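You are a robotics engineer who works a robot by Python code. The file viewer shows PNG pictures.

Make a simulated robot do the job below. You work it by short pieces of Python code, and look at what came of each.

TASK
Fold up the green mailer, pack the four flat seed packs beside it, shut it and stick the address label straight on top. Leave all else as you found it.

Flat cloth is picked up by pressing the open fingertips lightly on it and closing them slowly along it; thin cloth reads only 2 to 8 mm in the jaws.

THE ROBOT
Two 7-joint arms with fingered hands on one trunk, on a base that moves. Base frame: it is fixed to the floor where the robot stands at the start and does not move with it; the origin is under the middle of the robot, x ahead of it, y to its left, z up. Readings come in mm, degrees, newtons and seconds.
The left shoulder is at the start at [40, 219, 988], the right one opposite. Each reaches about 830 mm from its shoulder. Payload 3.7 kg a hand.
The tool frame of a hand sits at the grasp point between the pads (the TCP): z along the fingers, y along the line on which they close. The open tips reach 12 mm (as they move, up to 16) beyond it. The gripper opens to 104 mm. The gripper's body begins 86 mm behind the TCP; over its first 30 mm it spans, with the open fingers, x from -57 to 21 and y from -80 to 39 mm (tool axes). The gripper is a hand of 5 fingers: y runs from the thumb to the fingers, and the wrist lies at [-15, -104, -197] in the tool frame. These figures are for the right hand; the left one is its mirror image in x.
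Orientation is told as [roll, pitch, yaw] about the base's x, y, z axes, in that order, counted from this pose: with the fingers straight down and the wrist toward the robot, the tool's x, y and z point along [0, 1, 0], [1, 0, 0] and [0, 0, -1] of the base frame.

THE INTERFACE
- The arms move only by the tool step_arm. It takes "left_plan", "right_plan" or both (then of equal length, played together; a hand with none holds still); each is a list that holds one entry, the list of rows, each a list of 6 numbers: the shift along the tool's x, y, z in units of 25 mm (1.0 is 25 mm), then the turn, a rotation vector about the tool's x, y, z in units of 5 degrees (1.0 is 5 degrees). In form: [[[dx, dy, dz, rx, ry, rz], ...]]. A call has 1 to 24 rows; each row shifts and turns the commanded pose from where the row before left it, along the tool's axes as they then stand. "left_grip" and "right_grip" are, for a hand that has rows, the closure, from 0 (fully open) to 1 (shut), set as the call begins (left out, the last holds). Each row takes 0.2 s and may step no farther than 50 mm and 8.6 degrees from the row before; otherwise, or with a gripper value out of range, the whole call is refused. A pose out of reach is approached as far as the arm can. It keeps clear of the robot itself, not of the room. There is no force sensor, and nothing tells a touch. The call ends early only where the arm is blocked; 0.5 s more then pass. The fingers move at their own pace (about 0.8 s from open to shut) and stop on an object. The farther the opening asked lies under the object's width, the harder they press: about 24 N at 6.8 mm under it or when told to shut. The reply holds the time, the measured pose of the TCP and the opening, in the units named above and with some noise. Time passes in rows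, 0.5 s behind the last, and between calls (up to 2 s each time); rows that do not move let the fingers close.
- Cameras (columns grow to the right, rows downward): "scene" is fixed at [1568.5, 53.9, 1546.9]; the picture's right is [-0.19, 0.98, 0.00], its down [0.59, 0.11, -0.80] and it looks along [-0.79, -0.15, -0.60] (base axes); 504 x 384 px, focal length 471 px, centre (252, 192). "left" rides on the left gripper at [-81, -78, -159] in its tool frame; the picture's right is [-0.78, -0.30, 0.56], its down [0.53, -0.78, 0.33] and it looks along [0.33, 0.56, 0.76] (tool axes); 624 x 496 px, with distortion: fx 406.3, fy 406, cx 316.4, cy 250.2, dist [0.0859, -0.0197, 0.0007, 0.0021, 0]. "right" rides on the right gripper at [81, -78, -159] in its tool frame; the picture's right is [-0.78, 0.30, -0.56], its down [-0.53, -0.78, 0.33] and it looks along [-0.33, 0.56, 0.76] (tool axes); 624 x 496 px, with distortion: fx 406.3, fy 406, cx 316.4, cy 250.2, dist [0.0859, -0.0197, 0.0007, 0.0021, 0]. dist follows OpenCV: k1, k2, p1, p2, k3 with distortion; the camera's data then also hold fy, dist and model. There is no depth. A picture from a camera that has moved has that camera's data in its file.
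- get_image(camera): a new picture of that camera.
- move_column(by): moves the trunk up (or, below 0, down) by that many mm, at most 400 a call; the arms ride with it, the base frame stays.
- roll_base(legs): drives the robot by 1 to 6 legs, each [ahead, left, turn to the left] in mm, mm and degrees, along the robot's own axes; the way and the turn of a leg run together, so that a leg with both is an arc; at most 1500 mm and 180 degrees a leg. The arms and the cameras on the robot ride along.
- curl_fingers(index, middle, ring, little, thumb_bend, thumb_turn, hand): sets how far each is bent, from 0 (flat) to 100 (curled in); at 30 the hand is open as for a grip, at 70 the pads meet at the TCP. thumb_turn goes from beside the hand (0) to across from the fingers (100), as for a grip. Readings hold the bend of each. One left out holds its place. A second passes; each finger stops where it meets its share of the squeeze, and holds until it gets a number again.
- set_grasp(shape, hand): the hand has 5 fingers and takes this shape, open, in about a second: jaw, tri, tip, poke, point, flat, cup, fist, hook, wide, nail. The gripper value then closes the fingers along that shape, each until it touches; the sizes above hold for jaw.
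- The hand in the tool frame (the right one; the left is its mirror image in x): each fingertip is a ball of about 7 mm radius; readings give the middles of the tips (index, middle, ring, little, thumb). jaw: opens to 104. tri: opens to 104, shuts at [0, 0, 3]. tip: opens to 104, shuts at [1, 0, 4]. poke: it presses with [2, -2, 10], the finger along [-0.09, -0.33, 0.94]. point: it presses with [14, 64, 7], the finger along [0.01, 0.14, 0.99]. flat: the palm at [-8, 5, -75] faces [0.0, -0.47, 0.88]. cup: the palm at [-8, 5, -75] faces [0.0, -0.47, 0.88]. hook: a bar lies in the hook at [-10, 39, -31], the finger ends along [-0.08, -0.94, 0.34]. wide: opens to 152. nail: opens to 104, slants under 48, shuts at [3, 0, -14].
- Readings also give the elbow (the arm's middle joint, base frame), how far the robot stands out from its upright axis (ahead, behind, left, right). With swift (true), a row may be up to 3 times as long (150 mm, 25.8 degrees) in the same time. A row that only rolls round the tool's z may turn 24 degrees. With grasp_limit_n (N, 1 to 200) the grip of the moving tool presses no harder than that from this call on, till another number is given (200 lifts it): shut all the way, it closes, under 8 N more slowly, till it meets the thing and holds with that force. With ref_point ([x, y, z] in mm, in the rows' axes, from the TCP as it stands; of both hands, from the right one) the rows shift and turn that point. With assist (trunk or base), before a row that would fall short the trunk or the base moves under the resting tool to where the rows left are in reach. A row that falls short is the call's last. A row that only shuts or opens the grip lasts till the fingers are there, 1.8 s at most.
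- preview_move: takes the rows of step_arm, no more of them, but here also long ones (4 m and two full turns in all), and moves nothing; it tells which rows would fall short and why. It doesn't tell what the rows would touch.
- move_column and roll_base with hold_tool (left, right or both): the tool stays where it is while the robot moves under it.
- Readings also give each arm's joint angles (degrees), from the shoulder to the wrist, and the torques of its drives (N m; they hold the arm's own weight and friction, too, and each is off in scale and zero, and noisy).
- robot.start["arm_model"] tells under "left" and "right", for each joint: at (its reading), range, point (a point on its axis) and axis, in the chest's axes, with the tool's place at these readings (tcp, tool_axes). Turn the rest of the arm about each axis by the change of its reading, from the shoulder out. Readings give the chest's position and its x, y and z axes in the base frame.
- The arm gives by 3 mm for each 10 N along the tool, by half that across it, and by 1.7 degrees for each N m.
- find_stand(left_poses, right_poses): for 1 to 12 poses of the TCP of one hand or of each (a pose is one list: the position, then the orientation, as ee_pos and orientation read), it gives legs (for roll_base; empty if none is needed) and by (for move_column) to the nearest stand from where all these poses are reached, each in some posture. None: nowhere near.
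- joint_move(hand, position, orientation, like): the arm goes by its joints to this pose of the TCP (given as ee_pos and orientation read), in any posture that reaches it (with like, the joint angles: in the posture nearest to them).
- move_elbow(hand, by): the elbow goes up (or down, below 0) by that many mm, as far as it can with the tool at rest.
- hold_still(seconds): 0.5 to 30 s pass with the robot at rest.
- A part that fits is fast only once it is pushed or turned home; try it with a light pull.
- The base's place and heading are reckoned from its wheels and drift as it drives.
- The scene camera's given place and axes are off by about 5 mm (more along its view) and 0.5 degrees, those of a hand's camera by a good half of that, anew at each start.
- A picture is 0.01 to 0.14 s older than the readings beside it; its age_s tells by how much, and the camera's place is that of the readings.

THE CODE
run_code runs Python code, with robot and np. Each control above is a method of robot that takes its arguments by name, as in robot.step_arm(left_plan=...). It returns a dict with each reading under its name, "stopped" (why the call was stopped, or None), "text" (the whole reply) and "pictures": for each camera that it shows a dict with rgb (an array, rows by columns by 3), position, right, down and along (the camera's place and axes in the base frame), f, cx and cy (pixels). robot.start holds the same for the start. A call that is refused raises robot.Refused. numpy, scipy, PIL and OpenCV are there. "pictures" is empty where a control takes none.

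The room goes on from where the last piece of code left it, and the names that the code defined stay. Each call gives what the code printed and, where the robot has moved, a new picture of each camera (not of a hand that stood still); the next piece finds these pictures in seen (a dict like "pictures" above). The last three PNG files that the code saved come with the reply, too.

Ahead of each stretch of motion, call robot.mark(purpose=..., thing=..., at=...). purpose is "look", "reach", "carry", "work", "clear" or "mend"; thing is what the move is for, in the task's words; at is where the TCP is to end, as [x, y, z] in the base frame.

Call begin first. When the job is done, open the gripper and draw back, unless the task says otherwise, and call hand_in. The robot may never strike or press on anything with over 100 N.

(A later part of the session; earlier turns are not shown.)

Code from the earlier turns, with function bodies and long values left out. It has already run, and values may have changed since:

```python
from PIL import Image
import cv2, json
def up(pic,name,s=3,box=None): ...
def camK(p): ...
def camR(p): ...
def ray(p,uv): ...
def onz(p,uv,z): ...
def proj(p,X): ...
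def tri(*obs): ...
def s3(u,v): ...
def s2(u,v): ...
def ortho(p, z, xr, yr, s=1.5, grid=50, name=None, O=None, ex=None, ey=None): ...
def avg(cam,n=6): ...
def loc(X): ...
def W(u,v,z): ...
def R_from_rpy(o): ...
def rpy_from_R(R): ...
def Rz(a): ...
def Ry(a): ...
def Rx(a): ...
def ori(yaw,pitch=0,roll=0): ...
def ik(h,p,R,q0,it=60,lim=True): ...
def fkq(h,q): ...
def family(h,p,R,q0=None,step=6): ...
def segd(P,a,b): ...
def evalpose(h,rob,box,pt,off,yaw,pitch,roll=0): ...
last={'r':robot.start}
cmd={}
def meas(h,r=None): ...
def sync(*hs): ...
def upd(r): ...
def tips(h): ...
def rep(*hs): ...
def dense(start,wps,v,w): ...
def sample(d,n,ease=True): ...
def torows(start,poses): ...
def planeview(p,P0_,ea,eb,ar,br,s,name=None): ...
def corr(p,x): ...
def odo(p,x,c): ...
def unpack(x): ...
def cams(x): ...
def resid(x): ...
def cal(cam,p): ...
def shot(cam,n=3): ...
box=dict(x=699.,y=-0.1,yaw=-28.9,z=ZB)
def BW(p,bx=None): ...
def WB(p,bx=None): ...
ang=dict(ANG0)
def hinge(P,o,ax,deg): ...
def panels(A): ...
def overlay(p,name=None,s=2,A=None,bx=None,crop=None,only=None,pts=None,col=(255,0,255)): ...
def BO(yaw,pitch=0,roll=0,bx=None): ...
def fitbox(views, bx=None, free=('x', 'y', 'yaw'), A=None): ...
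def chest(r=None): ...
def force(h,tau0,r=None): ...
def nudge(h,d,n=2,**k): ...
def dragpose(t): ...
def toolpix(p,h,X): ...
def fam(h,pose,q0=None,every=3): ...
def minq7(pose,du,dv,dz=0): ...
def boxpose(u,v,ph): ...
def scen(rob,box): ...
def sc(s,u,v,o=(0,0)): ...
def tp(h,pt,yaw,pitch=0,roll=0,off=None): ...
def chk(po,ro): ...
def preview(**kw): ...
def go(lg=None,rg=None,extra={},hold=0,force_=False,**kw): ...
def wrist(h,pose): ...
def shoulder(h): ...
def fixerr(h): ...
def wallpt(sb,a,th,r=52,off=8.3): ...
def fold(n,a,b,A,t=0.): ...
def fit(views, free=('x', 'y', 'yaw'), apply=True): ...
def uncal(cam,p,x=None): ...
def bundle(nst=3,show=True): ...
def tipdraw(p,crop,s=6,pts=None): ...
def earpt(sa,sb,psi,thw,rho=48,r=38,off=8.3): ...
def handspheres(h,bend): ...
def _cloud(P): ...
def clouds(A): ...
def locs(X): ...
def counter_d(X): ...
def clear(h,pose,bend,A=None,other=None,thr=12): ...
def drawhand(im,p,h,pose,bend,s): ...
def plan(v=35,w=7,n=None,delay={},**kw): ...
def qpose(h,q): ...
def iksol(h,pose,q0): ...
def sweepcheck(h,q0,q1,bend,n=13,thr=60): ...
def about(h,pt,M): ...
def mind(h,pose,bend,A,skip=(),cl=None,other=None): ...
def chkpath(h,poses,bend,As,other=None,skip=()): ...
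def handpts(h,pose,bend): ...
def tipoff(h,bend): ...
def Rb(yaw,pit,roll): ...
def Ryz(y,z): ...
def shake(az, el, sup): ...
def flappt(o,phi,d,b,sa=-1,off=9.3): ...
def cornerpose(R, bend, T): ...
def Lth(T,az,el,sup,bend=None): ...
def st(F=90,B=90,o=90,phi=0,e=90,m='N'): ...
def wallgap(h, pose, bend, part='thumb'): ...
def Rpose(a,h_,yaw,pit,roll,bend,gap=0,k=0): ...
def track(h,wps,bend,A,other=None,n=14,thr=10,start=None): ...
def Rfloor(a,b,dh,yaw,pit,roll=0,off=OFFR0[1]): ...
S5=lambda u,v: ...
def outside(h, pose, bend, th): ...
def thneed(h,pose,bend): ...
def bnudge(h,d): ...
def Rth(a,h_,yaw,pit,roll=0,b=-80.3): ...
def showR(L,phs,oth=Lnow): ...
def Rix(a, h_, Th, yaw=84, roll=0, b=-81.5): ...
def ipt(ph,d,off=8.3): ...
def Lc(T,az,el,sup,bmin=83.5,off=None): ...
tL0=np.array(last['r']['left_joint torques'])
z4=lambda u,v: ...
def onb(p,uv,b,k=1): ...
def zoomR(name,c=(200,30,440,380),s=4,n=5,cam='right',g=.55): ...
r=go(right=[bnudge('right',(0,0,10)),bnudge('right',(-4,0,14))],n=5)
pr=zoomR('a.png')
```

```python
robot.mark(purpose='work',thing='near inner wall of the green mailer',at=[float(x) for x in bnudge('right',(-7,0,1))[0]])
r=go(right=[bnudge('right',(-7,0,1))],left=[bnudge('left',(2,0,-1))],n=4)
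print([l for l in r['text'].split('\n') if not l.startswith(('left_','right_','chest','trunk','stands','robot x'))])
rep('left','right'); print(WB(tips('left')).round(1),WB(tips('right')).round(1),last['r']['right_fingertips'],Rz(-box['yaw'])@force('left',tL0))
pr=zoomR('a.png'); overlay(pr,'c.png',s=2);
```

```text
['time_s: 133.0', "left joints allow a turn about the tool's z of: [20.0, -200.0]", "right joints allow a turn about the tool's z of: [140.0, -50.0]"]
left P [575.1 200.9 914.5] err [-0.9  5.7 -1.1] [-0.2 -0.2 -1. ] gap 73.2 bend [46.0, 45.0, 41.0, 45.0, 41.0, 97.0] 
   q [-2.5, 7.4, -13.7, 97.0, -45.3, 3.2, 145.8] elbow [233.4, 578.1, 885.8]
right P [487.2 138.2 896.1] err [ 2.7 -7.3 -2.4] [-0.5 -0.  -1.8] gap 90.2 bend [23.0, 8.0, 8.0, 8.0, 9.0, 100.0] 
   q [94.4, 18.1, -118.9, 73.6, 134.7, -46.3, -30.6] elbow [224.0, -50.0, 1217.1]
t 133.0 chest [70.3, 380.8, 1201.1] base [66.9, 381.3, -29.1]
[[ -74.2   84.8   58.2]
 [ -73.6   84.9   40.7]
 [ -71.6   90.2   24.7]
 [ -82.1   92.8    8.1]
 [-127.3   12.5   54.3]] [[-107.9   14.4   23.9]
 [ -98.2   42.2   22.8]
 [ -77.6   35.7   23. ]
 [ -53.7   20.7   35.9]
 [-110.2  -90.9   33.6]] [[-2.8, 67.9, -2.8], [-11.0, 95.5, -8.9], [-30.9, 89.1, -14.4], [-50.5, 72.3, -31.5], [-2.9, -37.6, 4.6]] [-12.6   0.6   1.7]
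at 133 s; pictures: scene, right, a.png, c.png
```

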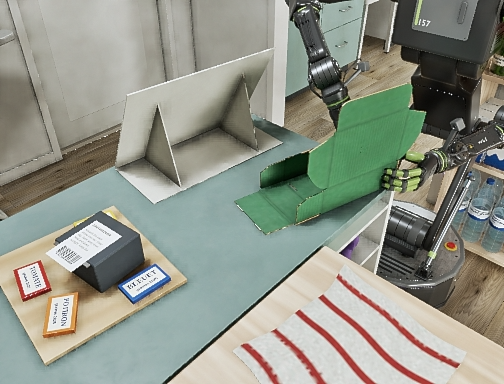

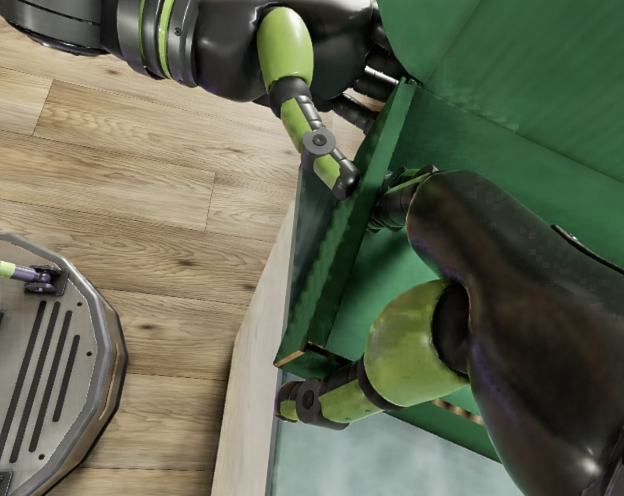

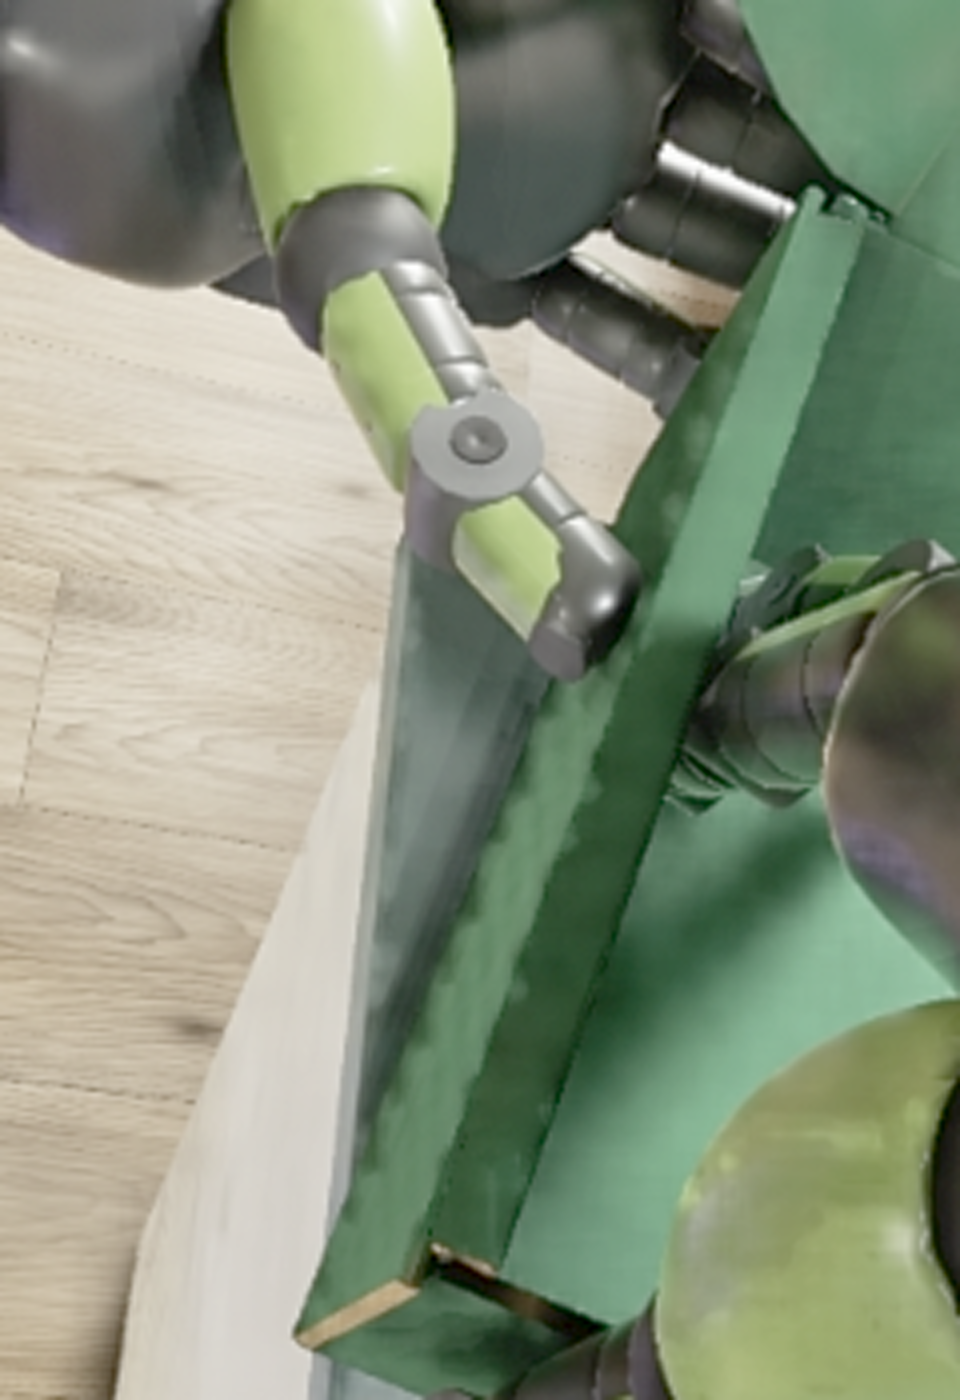

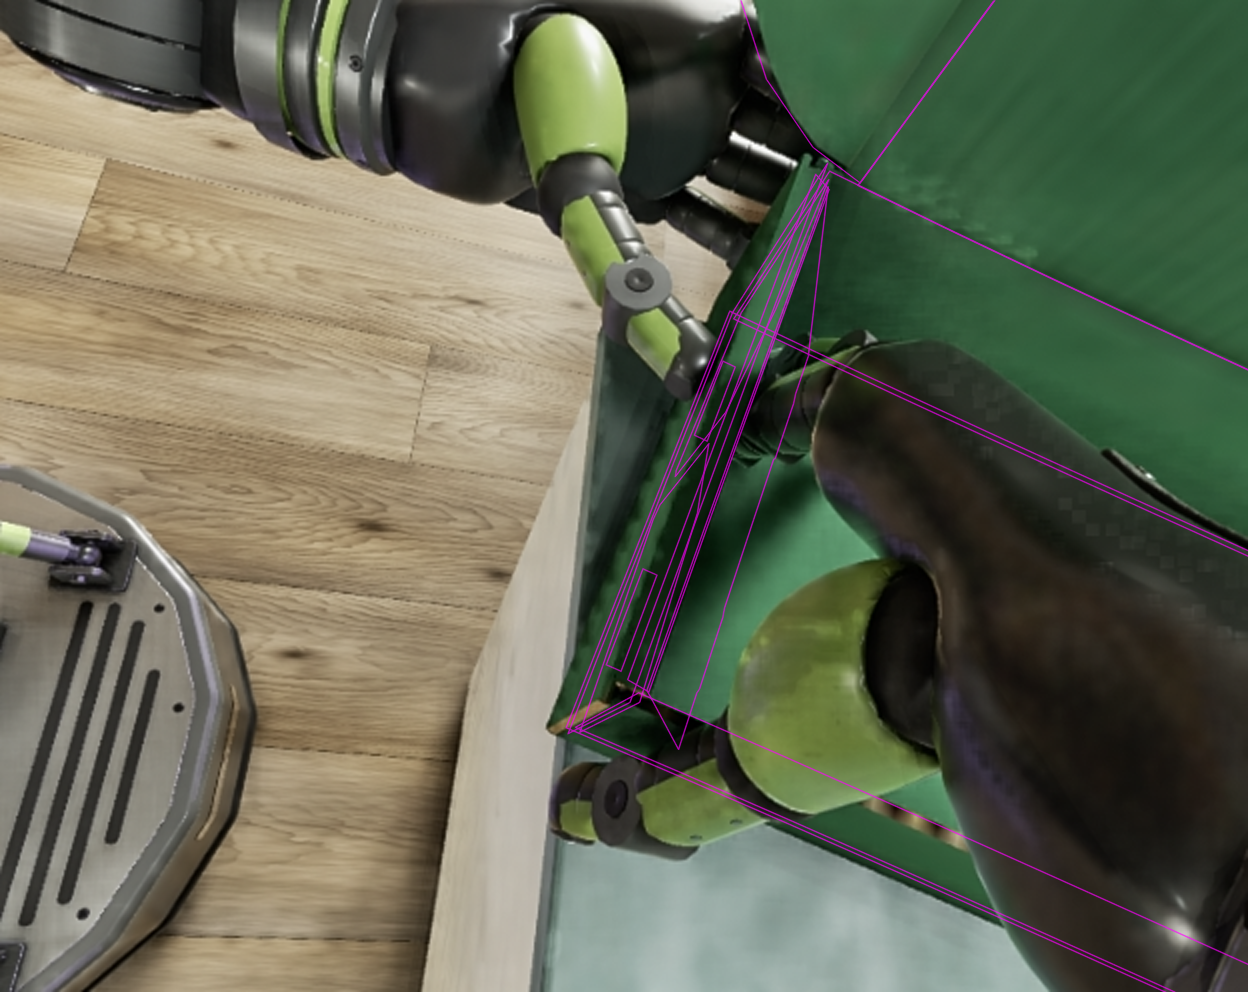

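```python
pl0=zoomR('a.png',c=(270,230,470,496),s=4,cam='left')
robot.mark(purpose='work',thing='near inner wall of the green mailer',at=[float(x) for x in bnudge('right',(0,0,-14))[0]])
r=go(right=[bnudge('right',(0,0,-14))],n=4)
print([l for l in r['text'].split('\n') if not l.startswith(('left_','right_','chest','trunk','stands','robot x'))])
rep('left','right'); print(WB(tips('left')).round(1),WB(tips('right')).round(1),last['r']['right_fingertips'],Rz(-box['yaw'])@force('left',tL0))
pl=zoomR('b.png',c=(270,230,470,496),s=4,cam='left'); pr=zoomR('c.png')
```

```text
['time_s: 134.0', "right joints allow a turn about the tool's z of: [140.0, -50.0]"]
left P [574.9 199.7 915. ] err [-1.1  4.5 -0.6] [-0.1 -0.3 -0.9] gap 73.1 bend [46.0, 45.0, 41.0, 45.0, 41.0, 97.0] 
   q [-2.3, 7.2, -13.6, 96.7, -45.4, 3.3, 145.7] elbow [235.2, 585.2, 886.5]
right P [488.1 138.2 891.3] err [ 3.6 -7.3  6.8] [ 0.  -0.7 -2.1] gap 92.2 bend [22.0, 8.0, 8.0, 8.0, 9.0, 100.0] 
   q [93.1, 18.3, -118.3, 73.1, 134.3, -45.5, -31.4] elbow [225.5, -51.5, 1210.0]
t 134.0 chest [68.3, 381.3, 1201.8] base [66.8, 381.3, -29.2]
[[ -73.5   83.9   58.8]
 [ -72.9   84.    41.3]
 [ -70.9   89.4   25.3]
 [ -81.4   92.     8.7]
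 [-125.7   12.    55.8]] [[-106.4   16.2   20.5]
 [ -97.1   42.9   19.5]
 [ -76.5   36.3   19.7]
 [ -52.8   21.    32.4]
 [-110.9  -90.3   29.2]] [[-3.2, 68.8, -3.5], [-11.0, 95.5, -8.9], [-30.9, 89.1, -14.4], [-50.5, 72.3, -31.5], [-1.6, -37.8, 3.9]] [-13.3   2.    1.2]
at 134 s; pictures: scene, right, a.png, b.png, c.png
```

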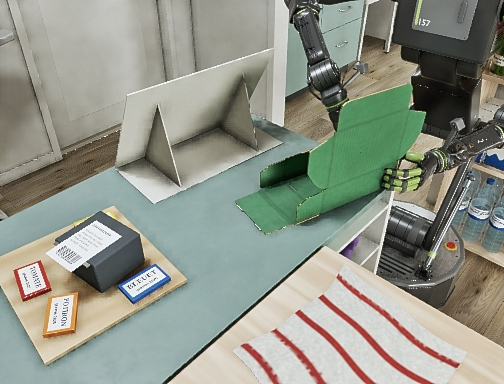

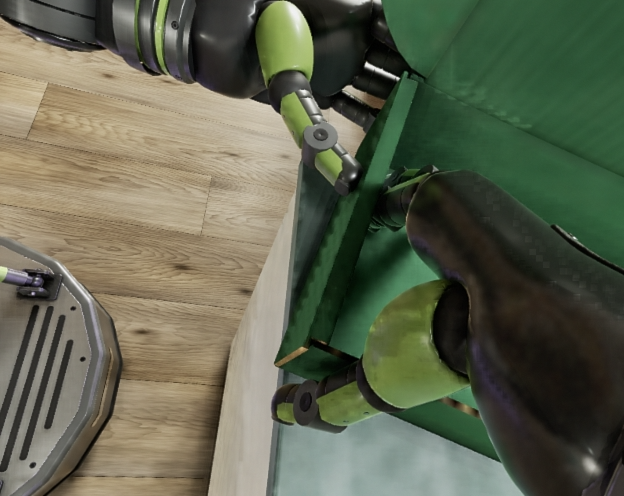

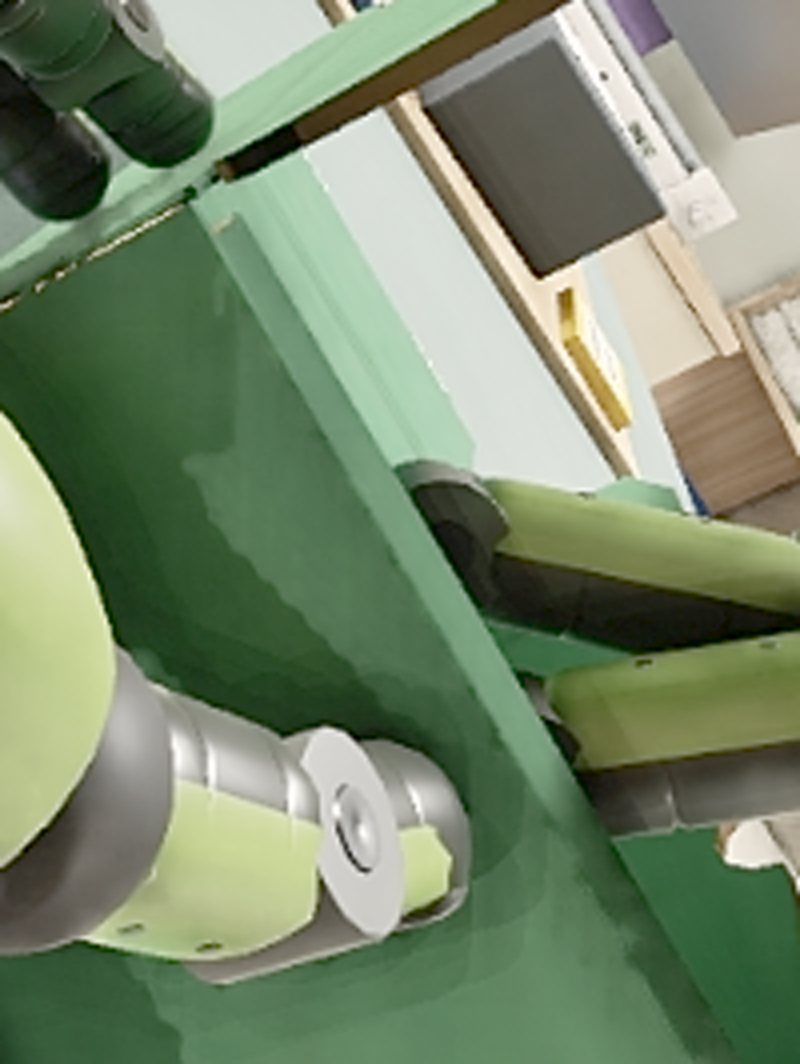

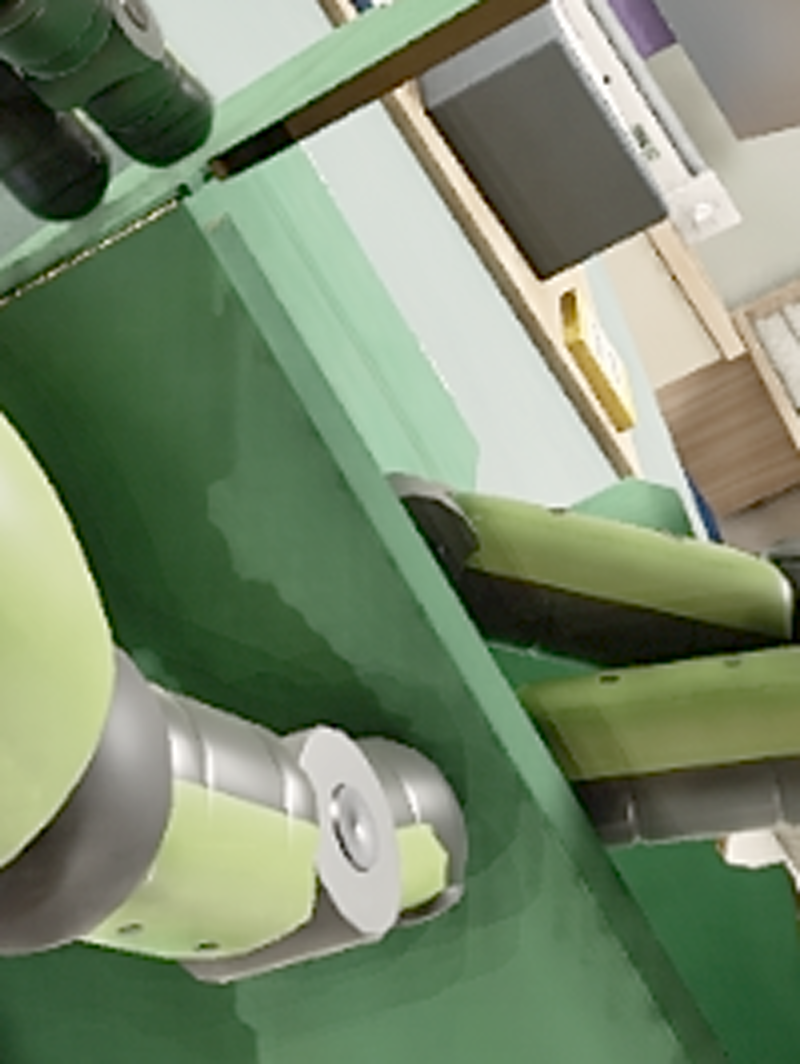

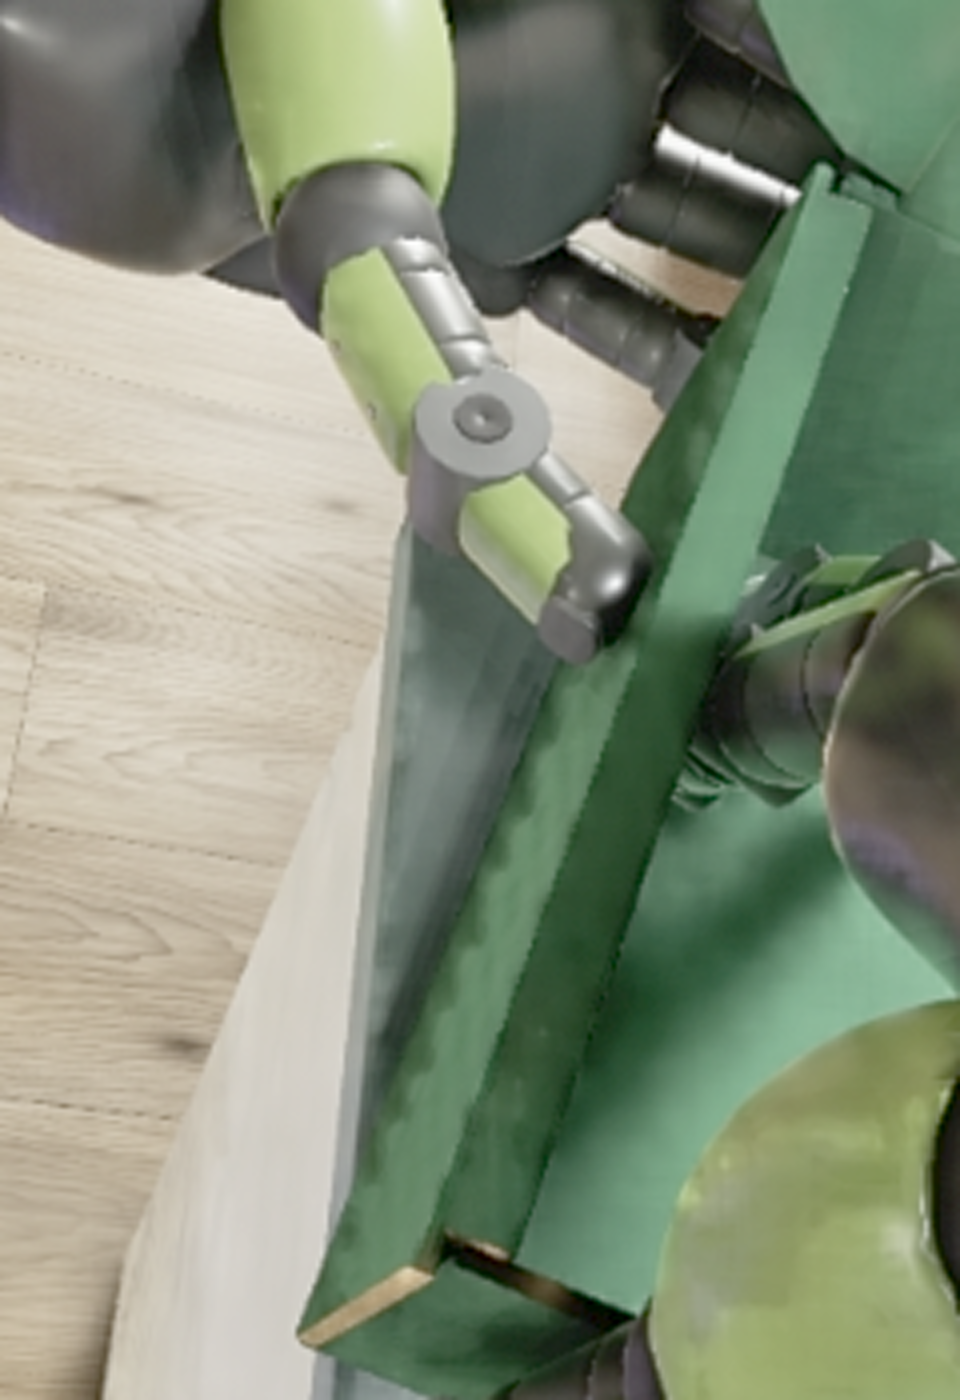

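```python
Ro=[bnudge('right',(12,0,8)),bnudge('right',(40,-2,16)),(BW(WB(cmd['right'][0])+[75,-8,55]),BO(88,-6,8))]
Lo=[bnudge('left',(-7,1,0)),bnudge('left',(-18,12,4)),bnudge('left',(-40,22,14))]
robot.mark(purpose='clear',thing='near side wall of the green mailer',at=[float(x) for x in Ro[-1][0]])
go(right=Ro,left=Lo,n=7)
rep('left','right'); print(WB(tips('left')).round(1),WB(tips('right')).round(1))
ps=shot('scene'); pl=shot('left'); pr=zoomR('c.png',c=(60,60,360,400),s=4)
ang.update(rN=90,iN=90,B=86,F=86,lid=0,dN=2)
overlay(ps,'a.png',s=5,crop=(220,40,490,280)); overlay(pl,'b.png',s=2);
```

```text
left P [564.7 238.8 927.8] err [-1.1 -0.9 -1.8] [ 0.1 -0.4  0.3] gap 64.2 bend [46.0, 45.0, 41.0, 45.0, 44.0, 99.0] 
   q [-7.7, 12.8, -12.8, 105.2, -42.6, 0.4, 146.8] elbow [220.8, 622.5, 892.2]
right P [526.9  84.2 937.6] err [-1.5  0.  -1.9] [0.  0.4 0. ] gap 84.0 bend [27.0, 8.0, 8.0, 8.0, 33.0, 100.0] 
   q [93.4, 27.9, -111.8, 75.0, 135.4, -38.9, -43.8] elbow [184.7, -85.2, 1209.7]
t 135.9 chest [70.3, 381.3, 1201.9] base [66.9, 381.3, -29.1]
[[-111.1  100.8   71.2]
 [-109.6  102.9   54.1]
 [-107.7  108.4   38.2]
 [-118.2  110.9   21.6]
 [-155.2   36.6   65.9]] [[-49.2   5.1  81.3]
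 [-29.4  34.6  91. ]
 [ -9.1  27.3  92.9]
 [ 12.1   8.4 105.2]
 [-44.5 -91.4  66.6]]
at 136 s; pictures: scene, right, left, c.png, a.png, b.png
```

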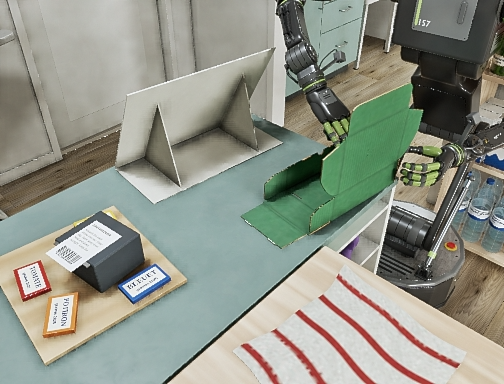

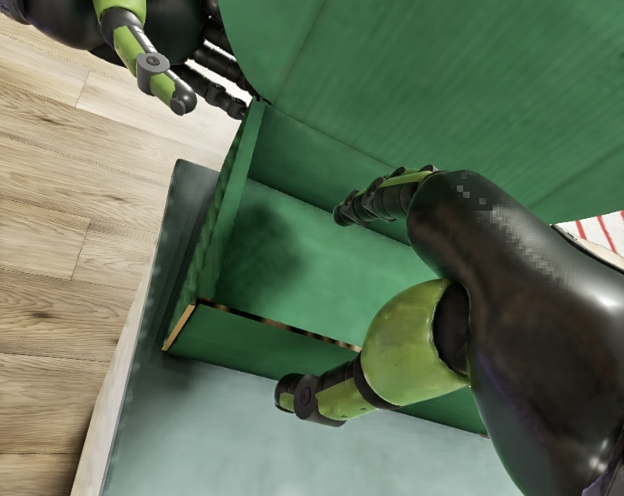

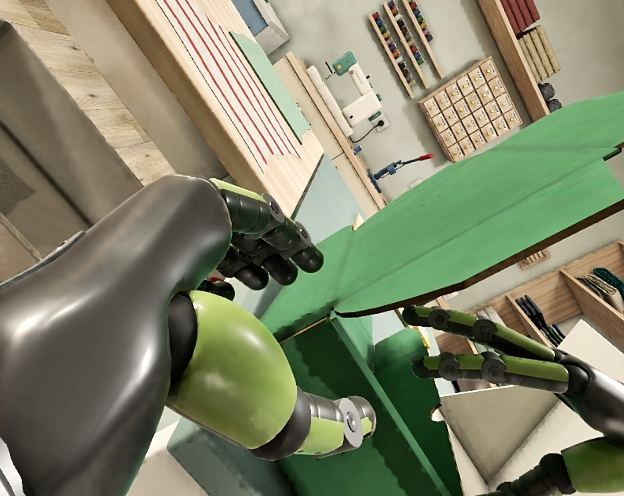

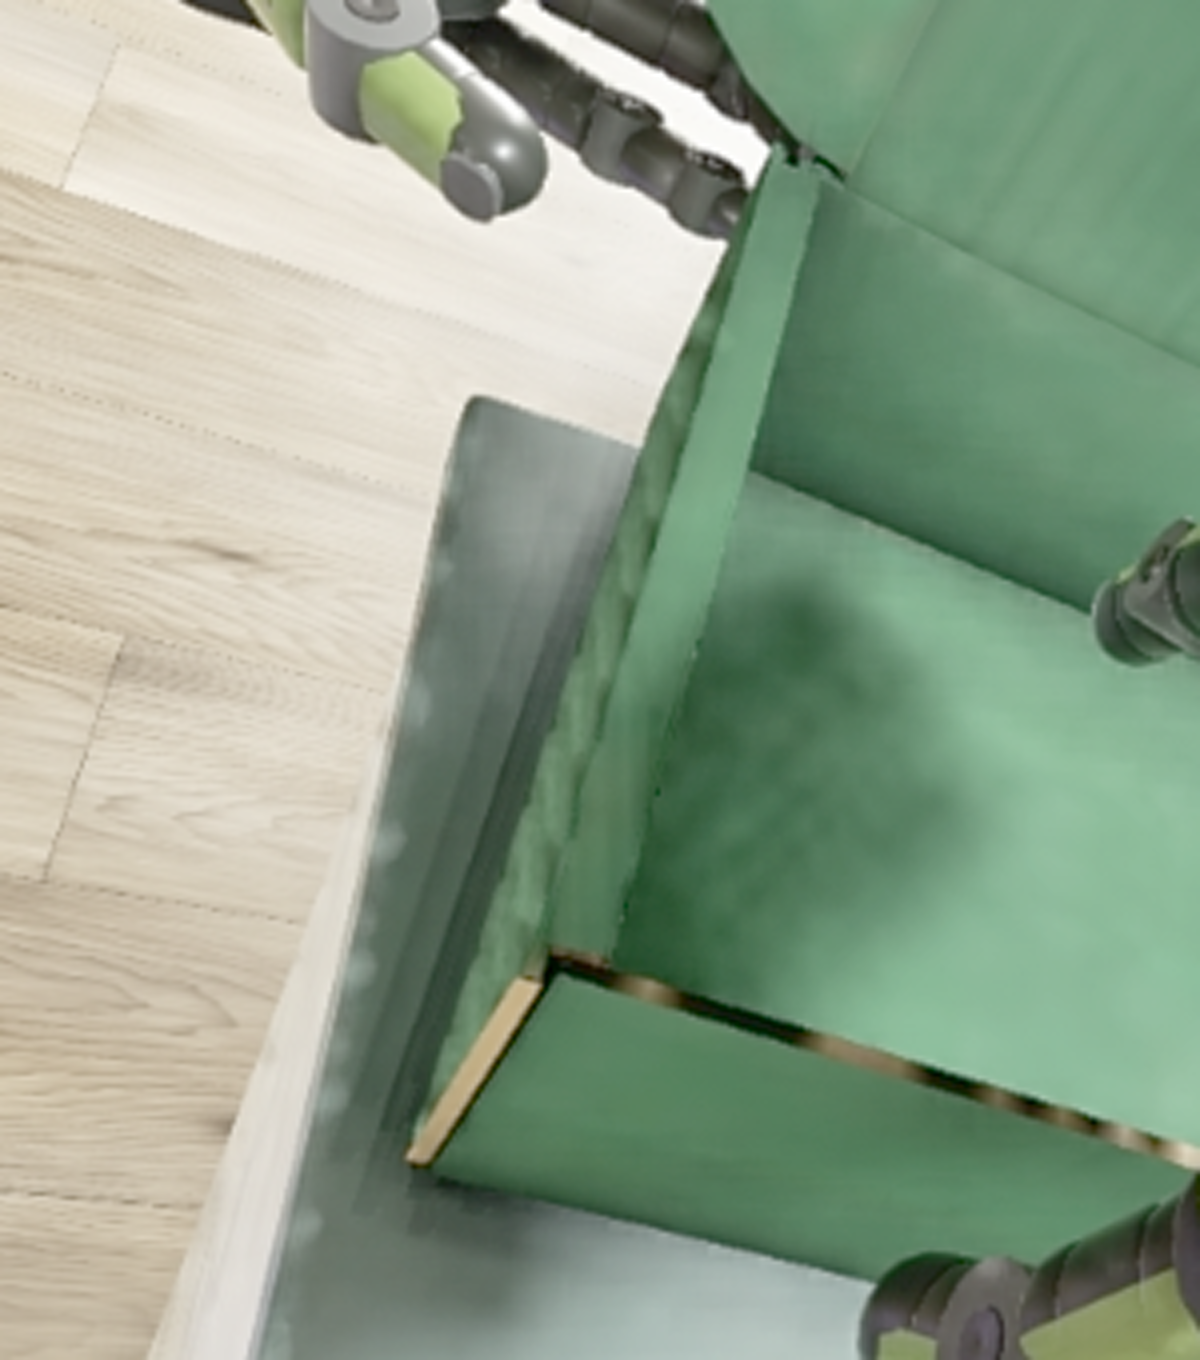

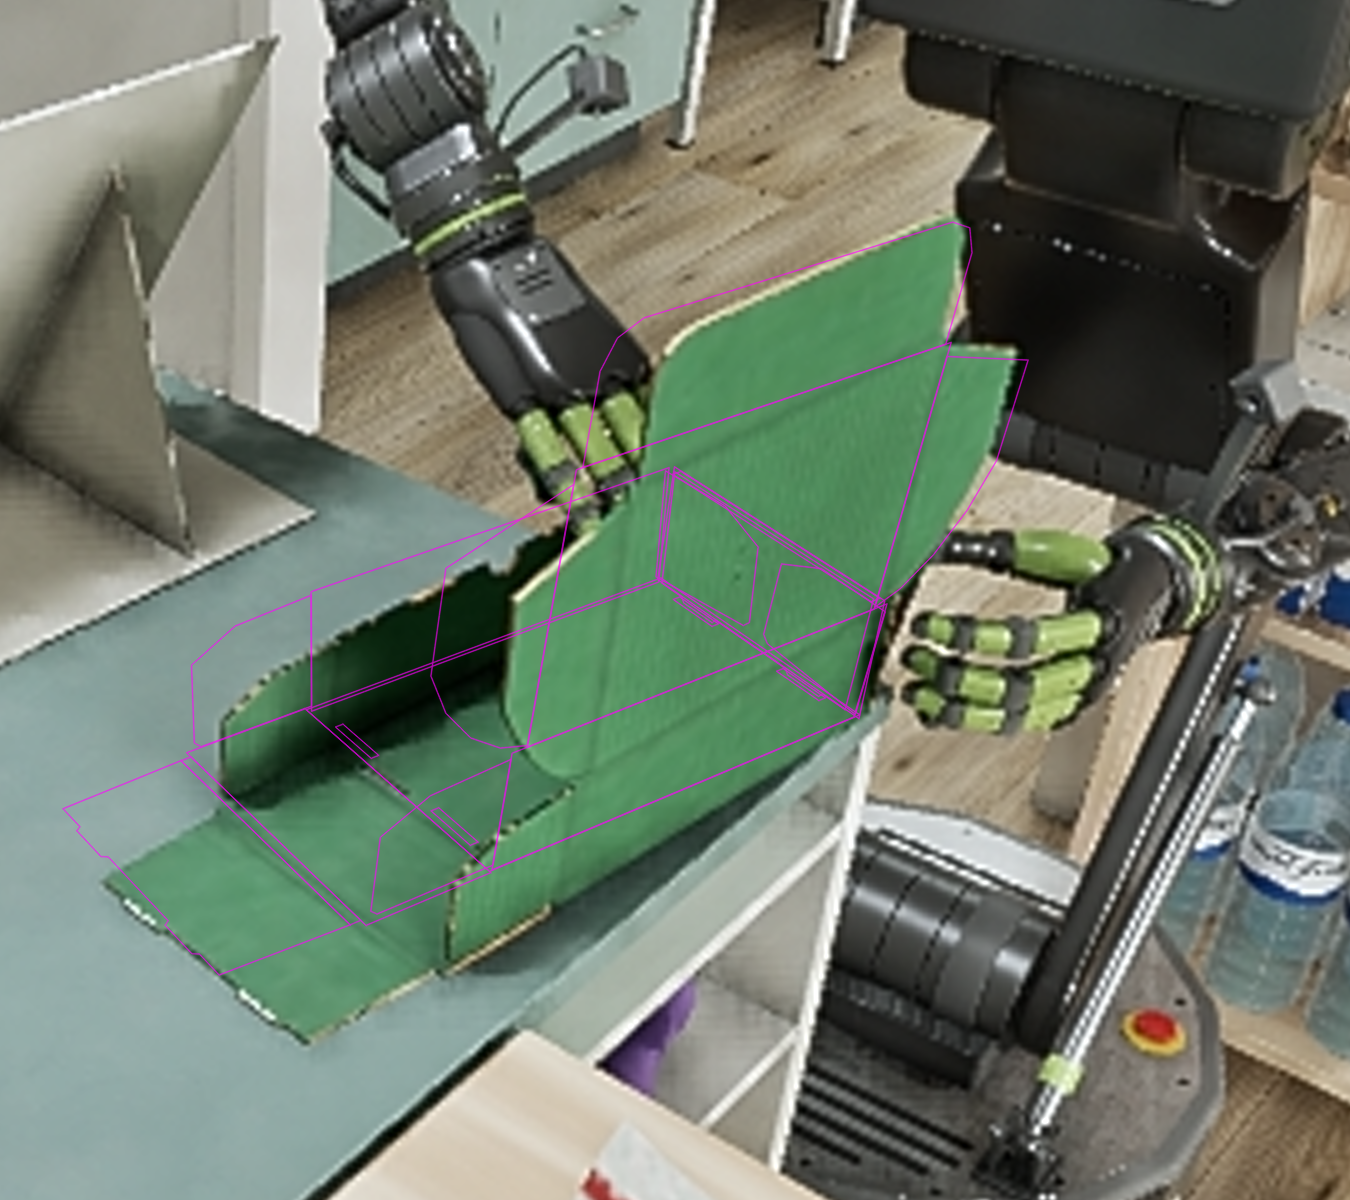

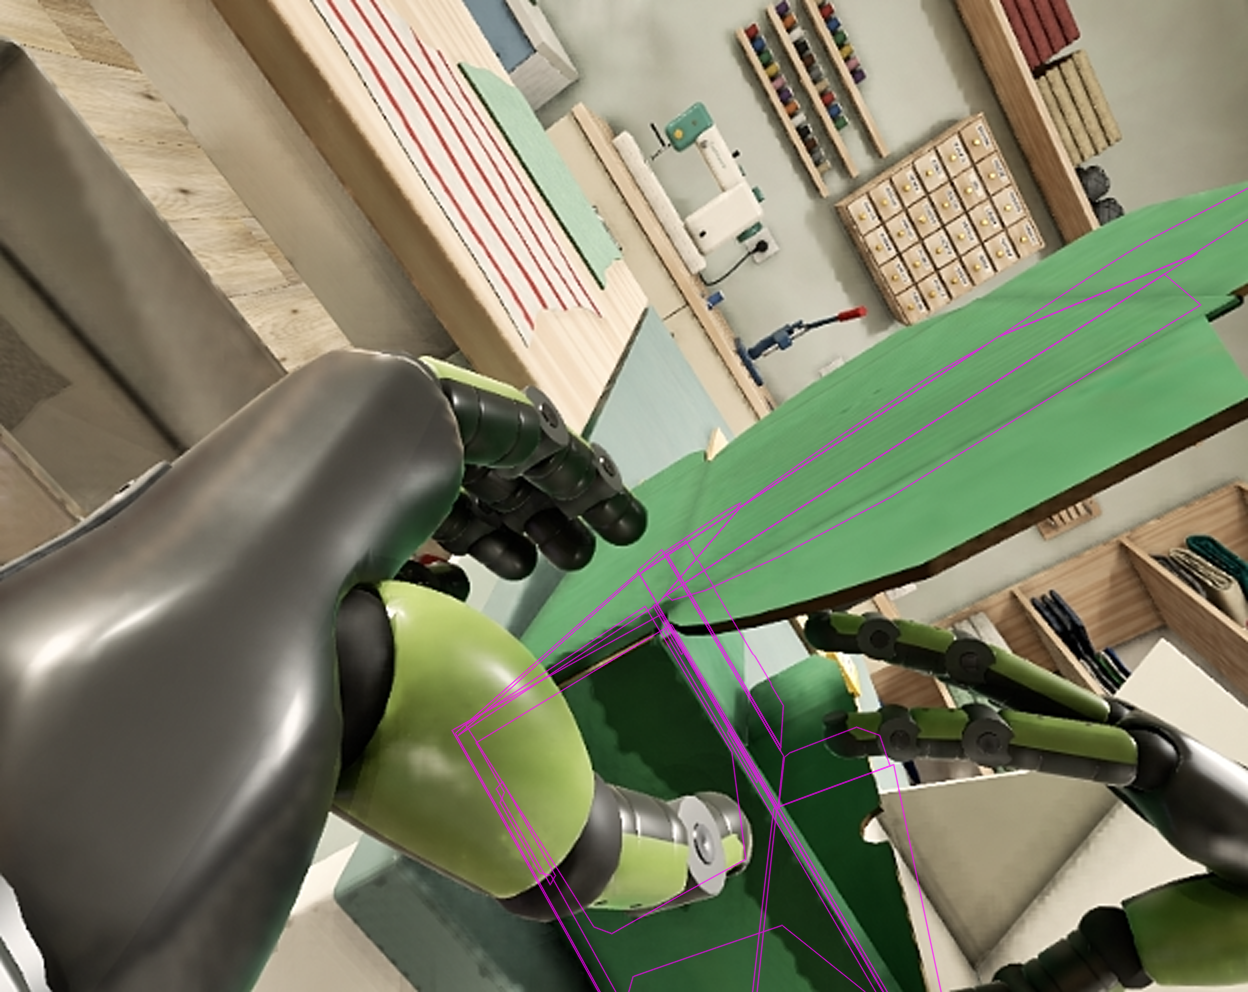

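```python
z4=lambda u,v: sc(4,u,v,(60,60))
box['yaw']+=11
b_,A_=fit([(pr,[('F',-112.6,-141.5,z4(556,965)),('o',-184.3,-74.5,z4(533,978)),('o',-116,-74.5,z4(416,1163)),('B',-104.3,143,z4(845,180))]),
     (pl,[('o',-184.3,74.5,s2(655,633))]),
     (ps,[('i',256.8,-67.8,S5(104,882)),('i',256.8,67.8,S5(307,1044)),('e',180.8,-124,S5(223,722)),('e',180.8,124,S5(452,887)),('d',165,260,S5(516,598)),('d',-165,260,S5(1017,350)),('o',184.3,74.5,S5(444,975)),('o',116,74.5,S5(549,911))])],free=('x','y','yaw','F','B','lid'),apply=True)
overlay(ps,'a.png',s=5,crop=(220,40,490,280)); overlay(pl,'b.png',s=2); overlay(pr,'c.png',s=2);
```

```text
res [ 0.7  0.2  0.3 -1.  -1.1  0.5 -0.5 -0.2  2.8 -1.2 -0.4  0.   0.  -0.4 -0.1  0.1  0.5 -1.4  1.1  0.6 -0.9 -1.4 -0.6 -0.1  0.  -0.7]
{'x': 614.8, 'y': 97.8, 'yaw': -39.6, 'F': 91.1, 'B': 89.7, 'lid': -3.0} local [-119.7   46.9] -10.8
at 136 s; pictures: a.png, b.png, c.png
```

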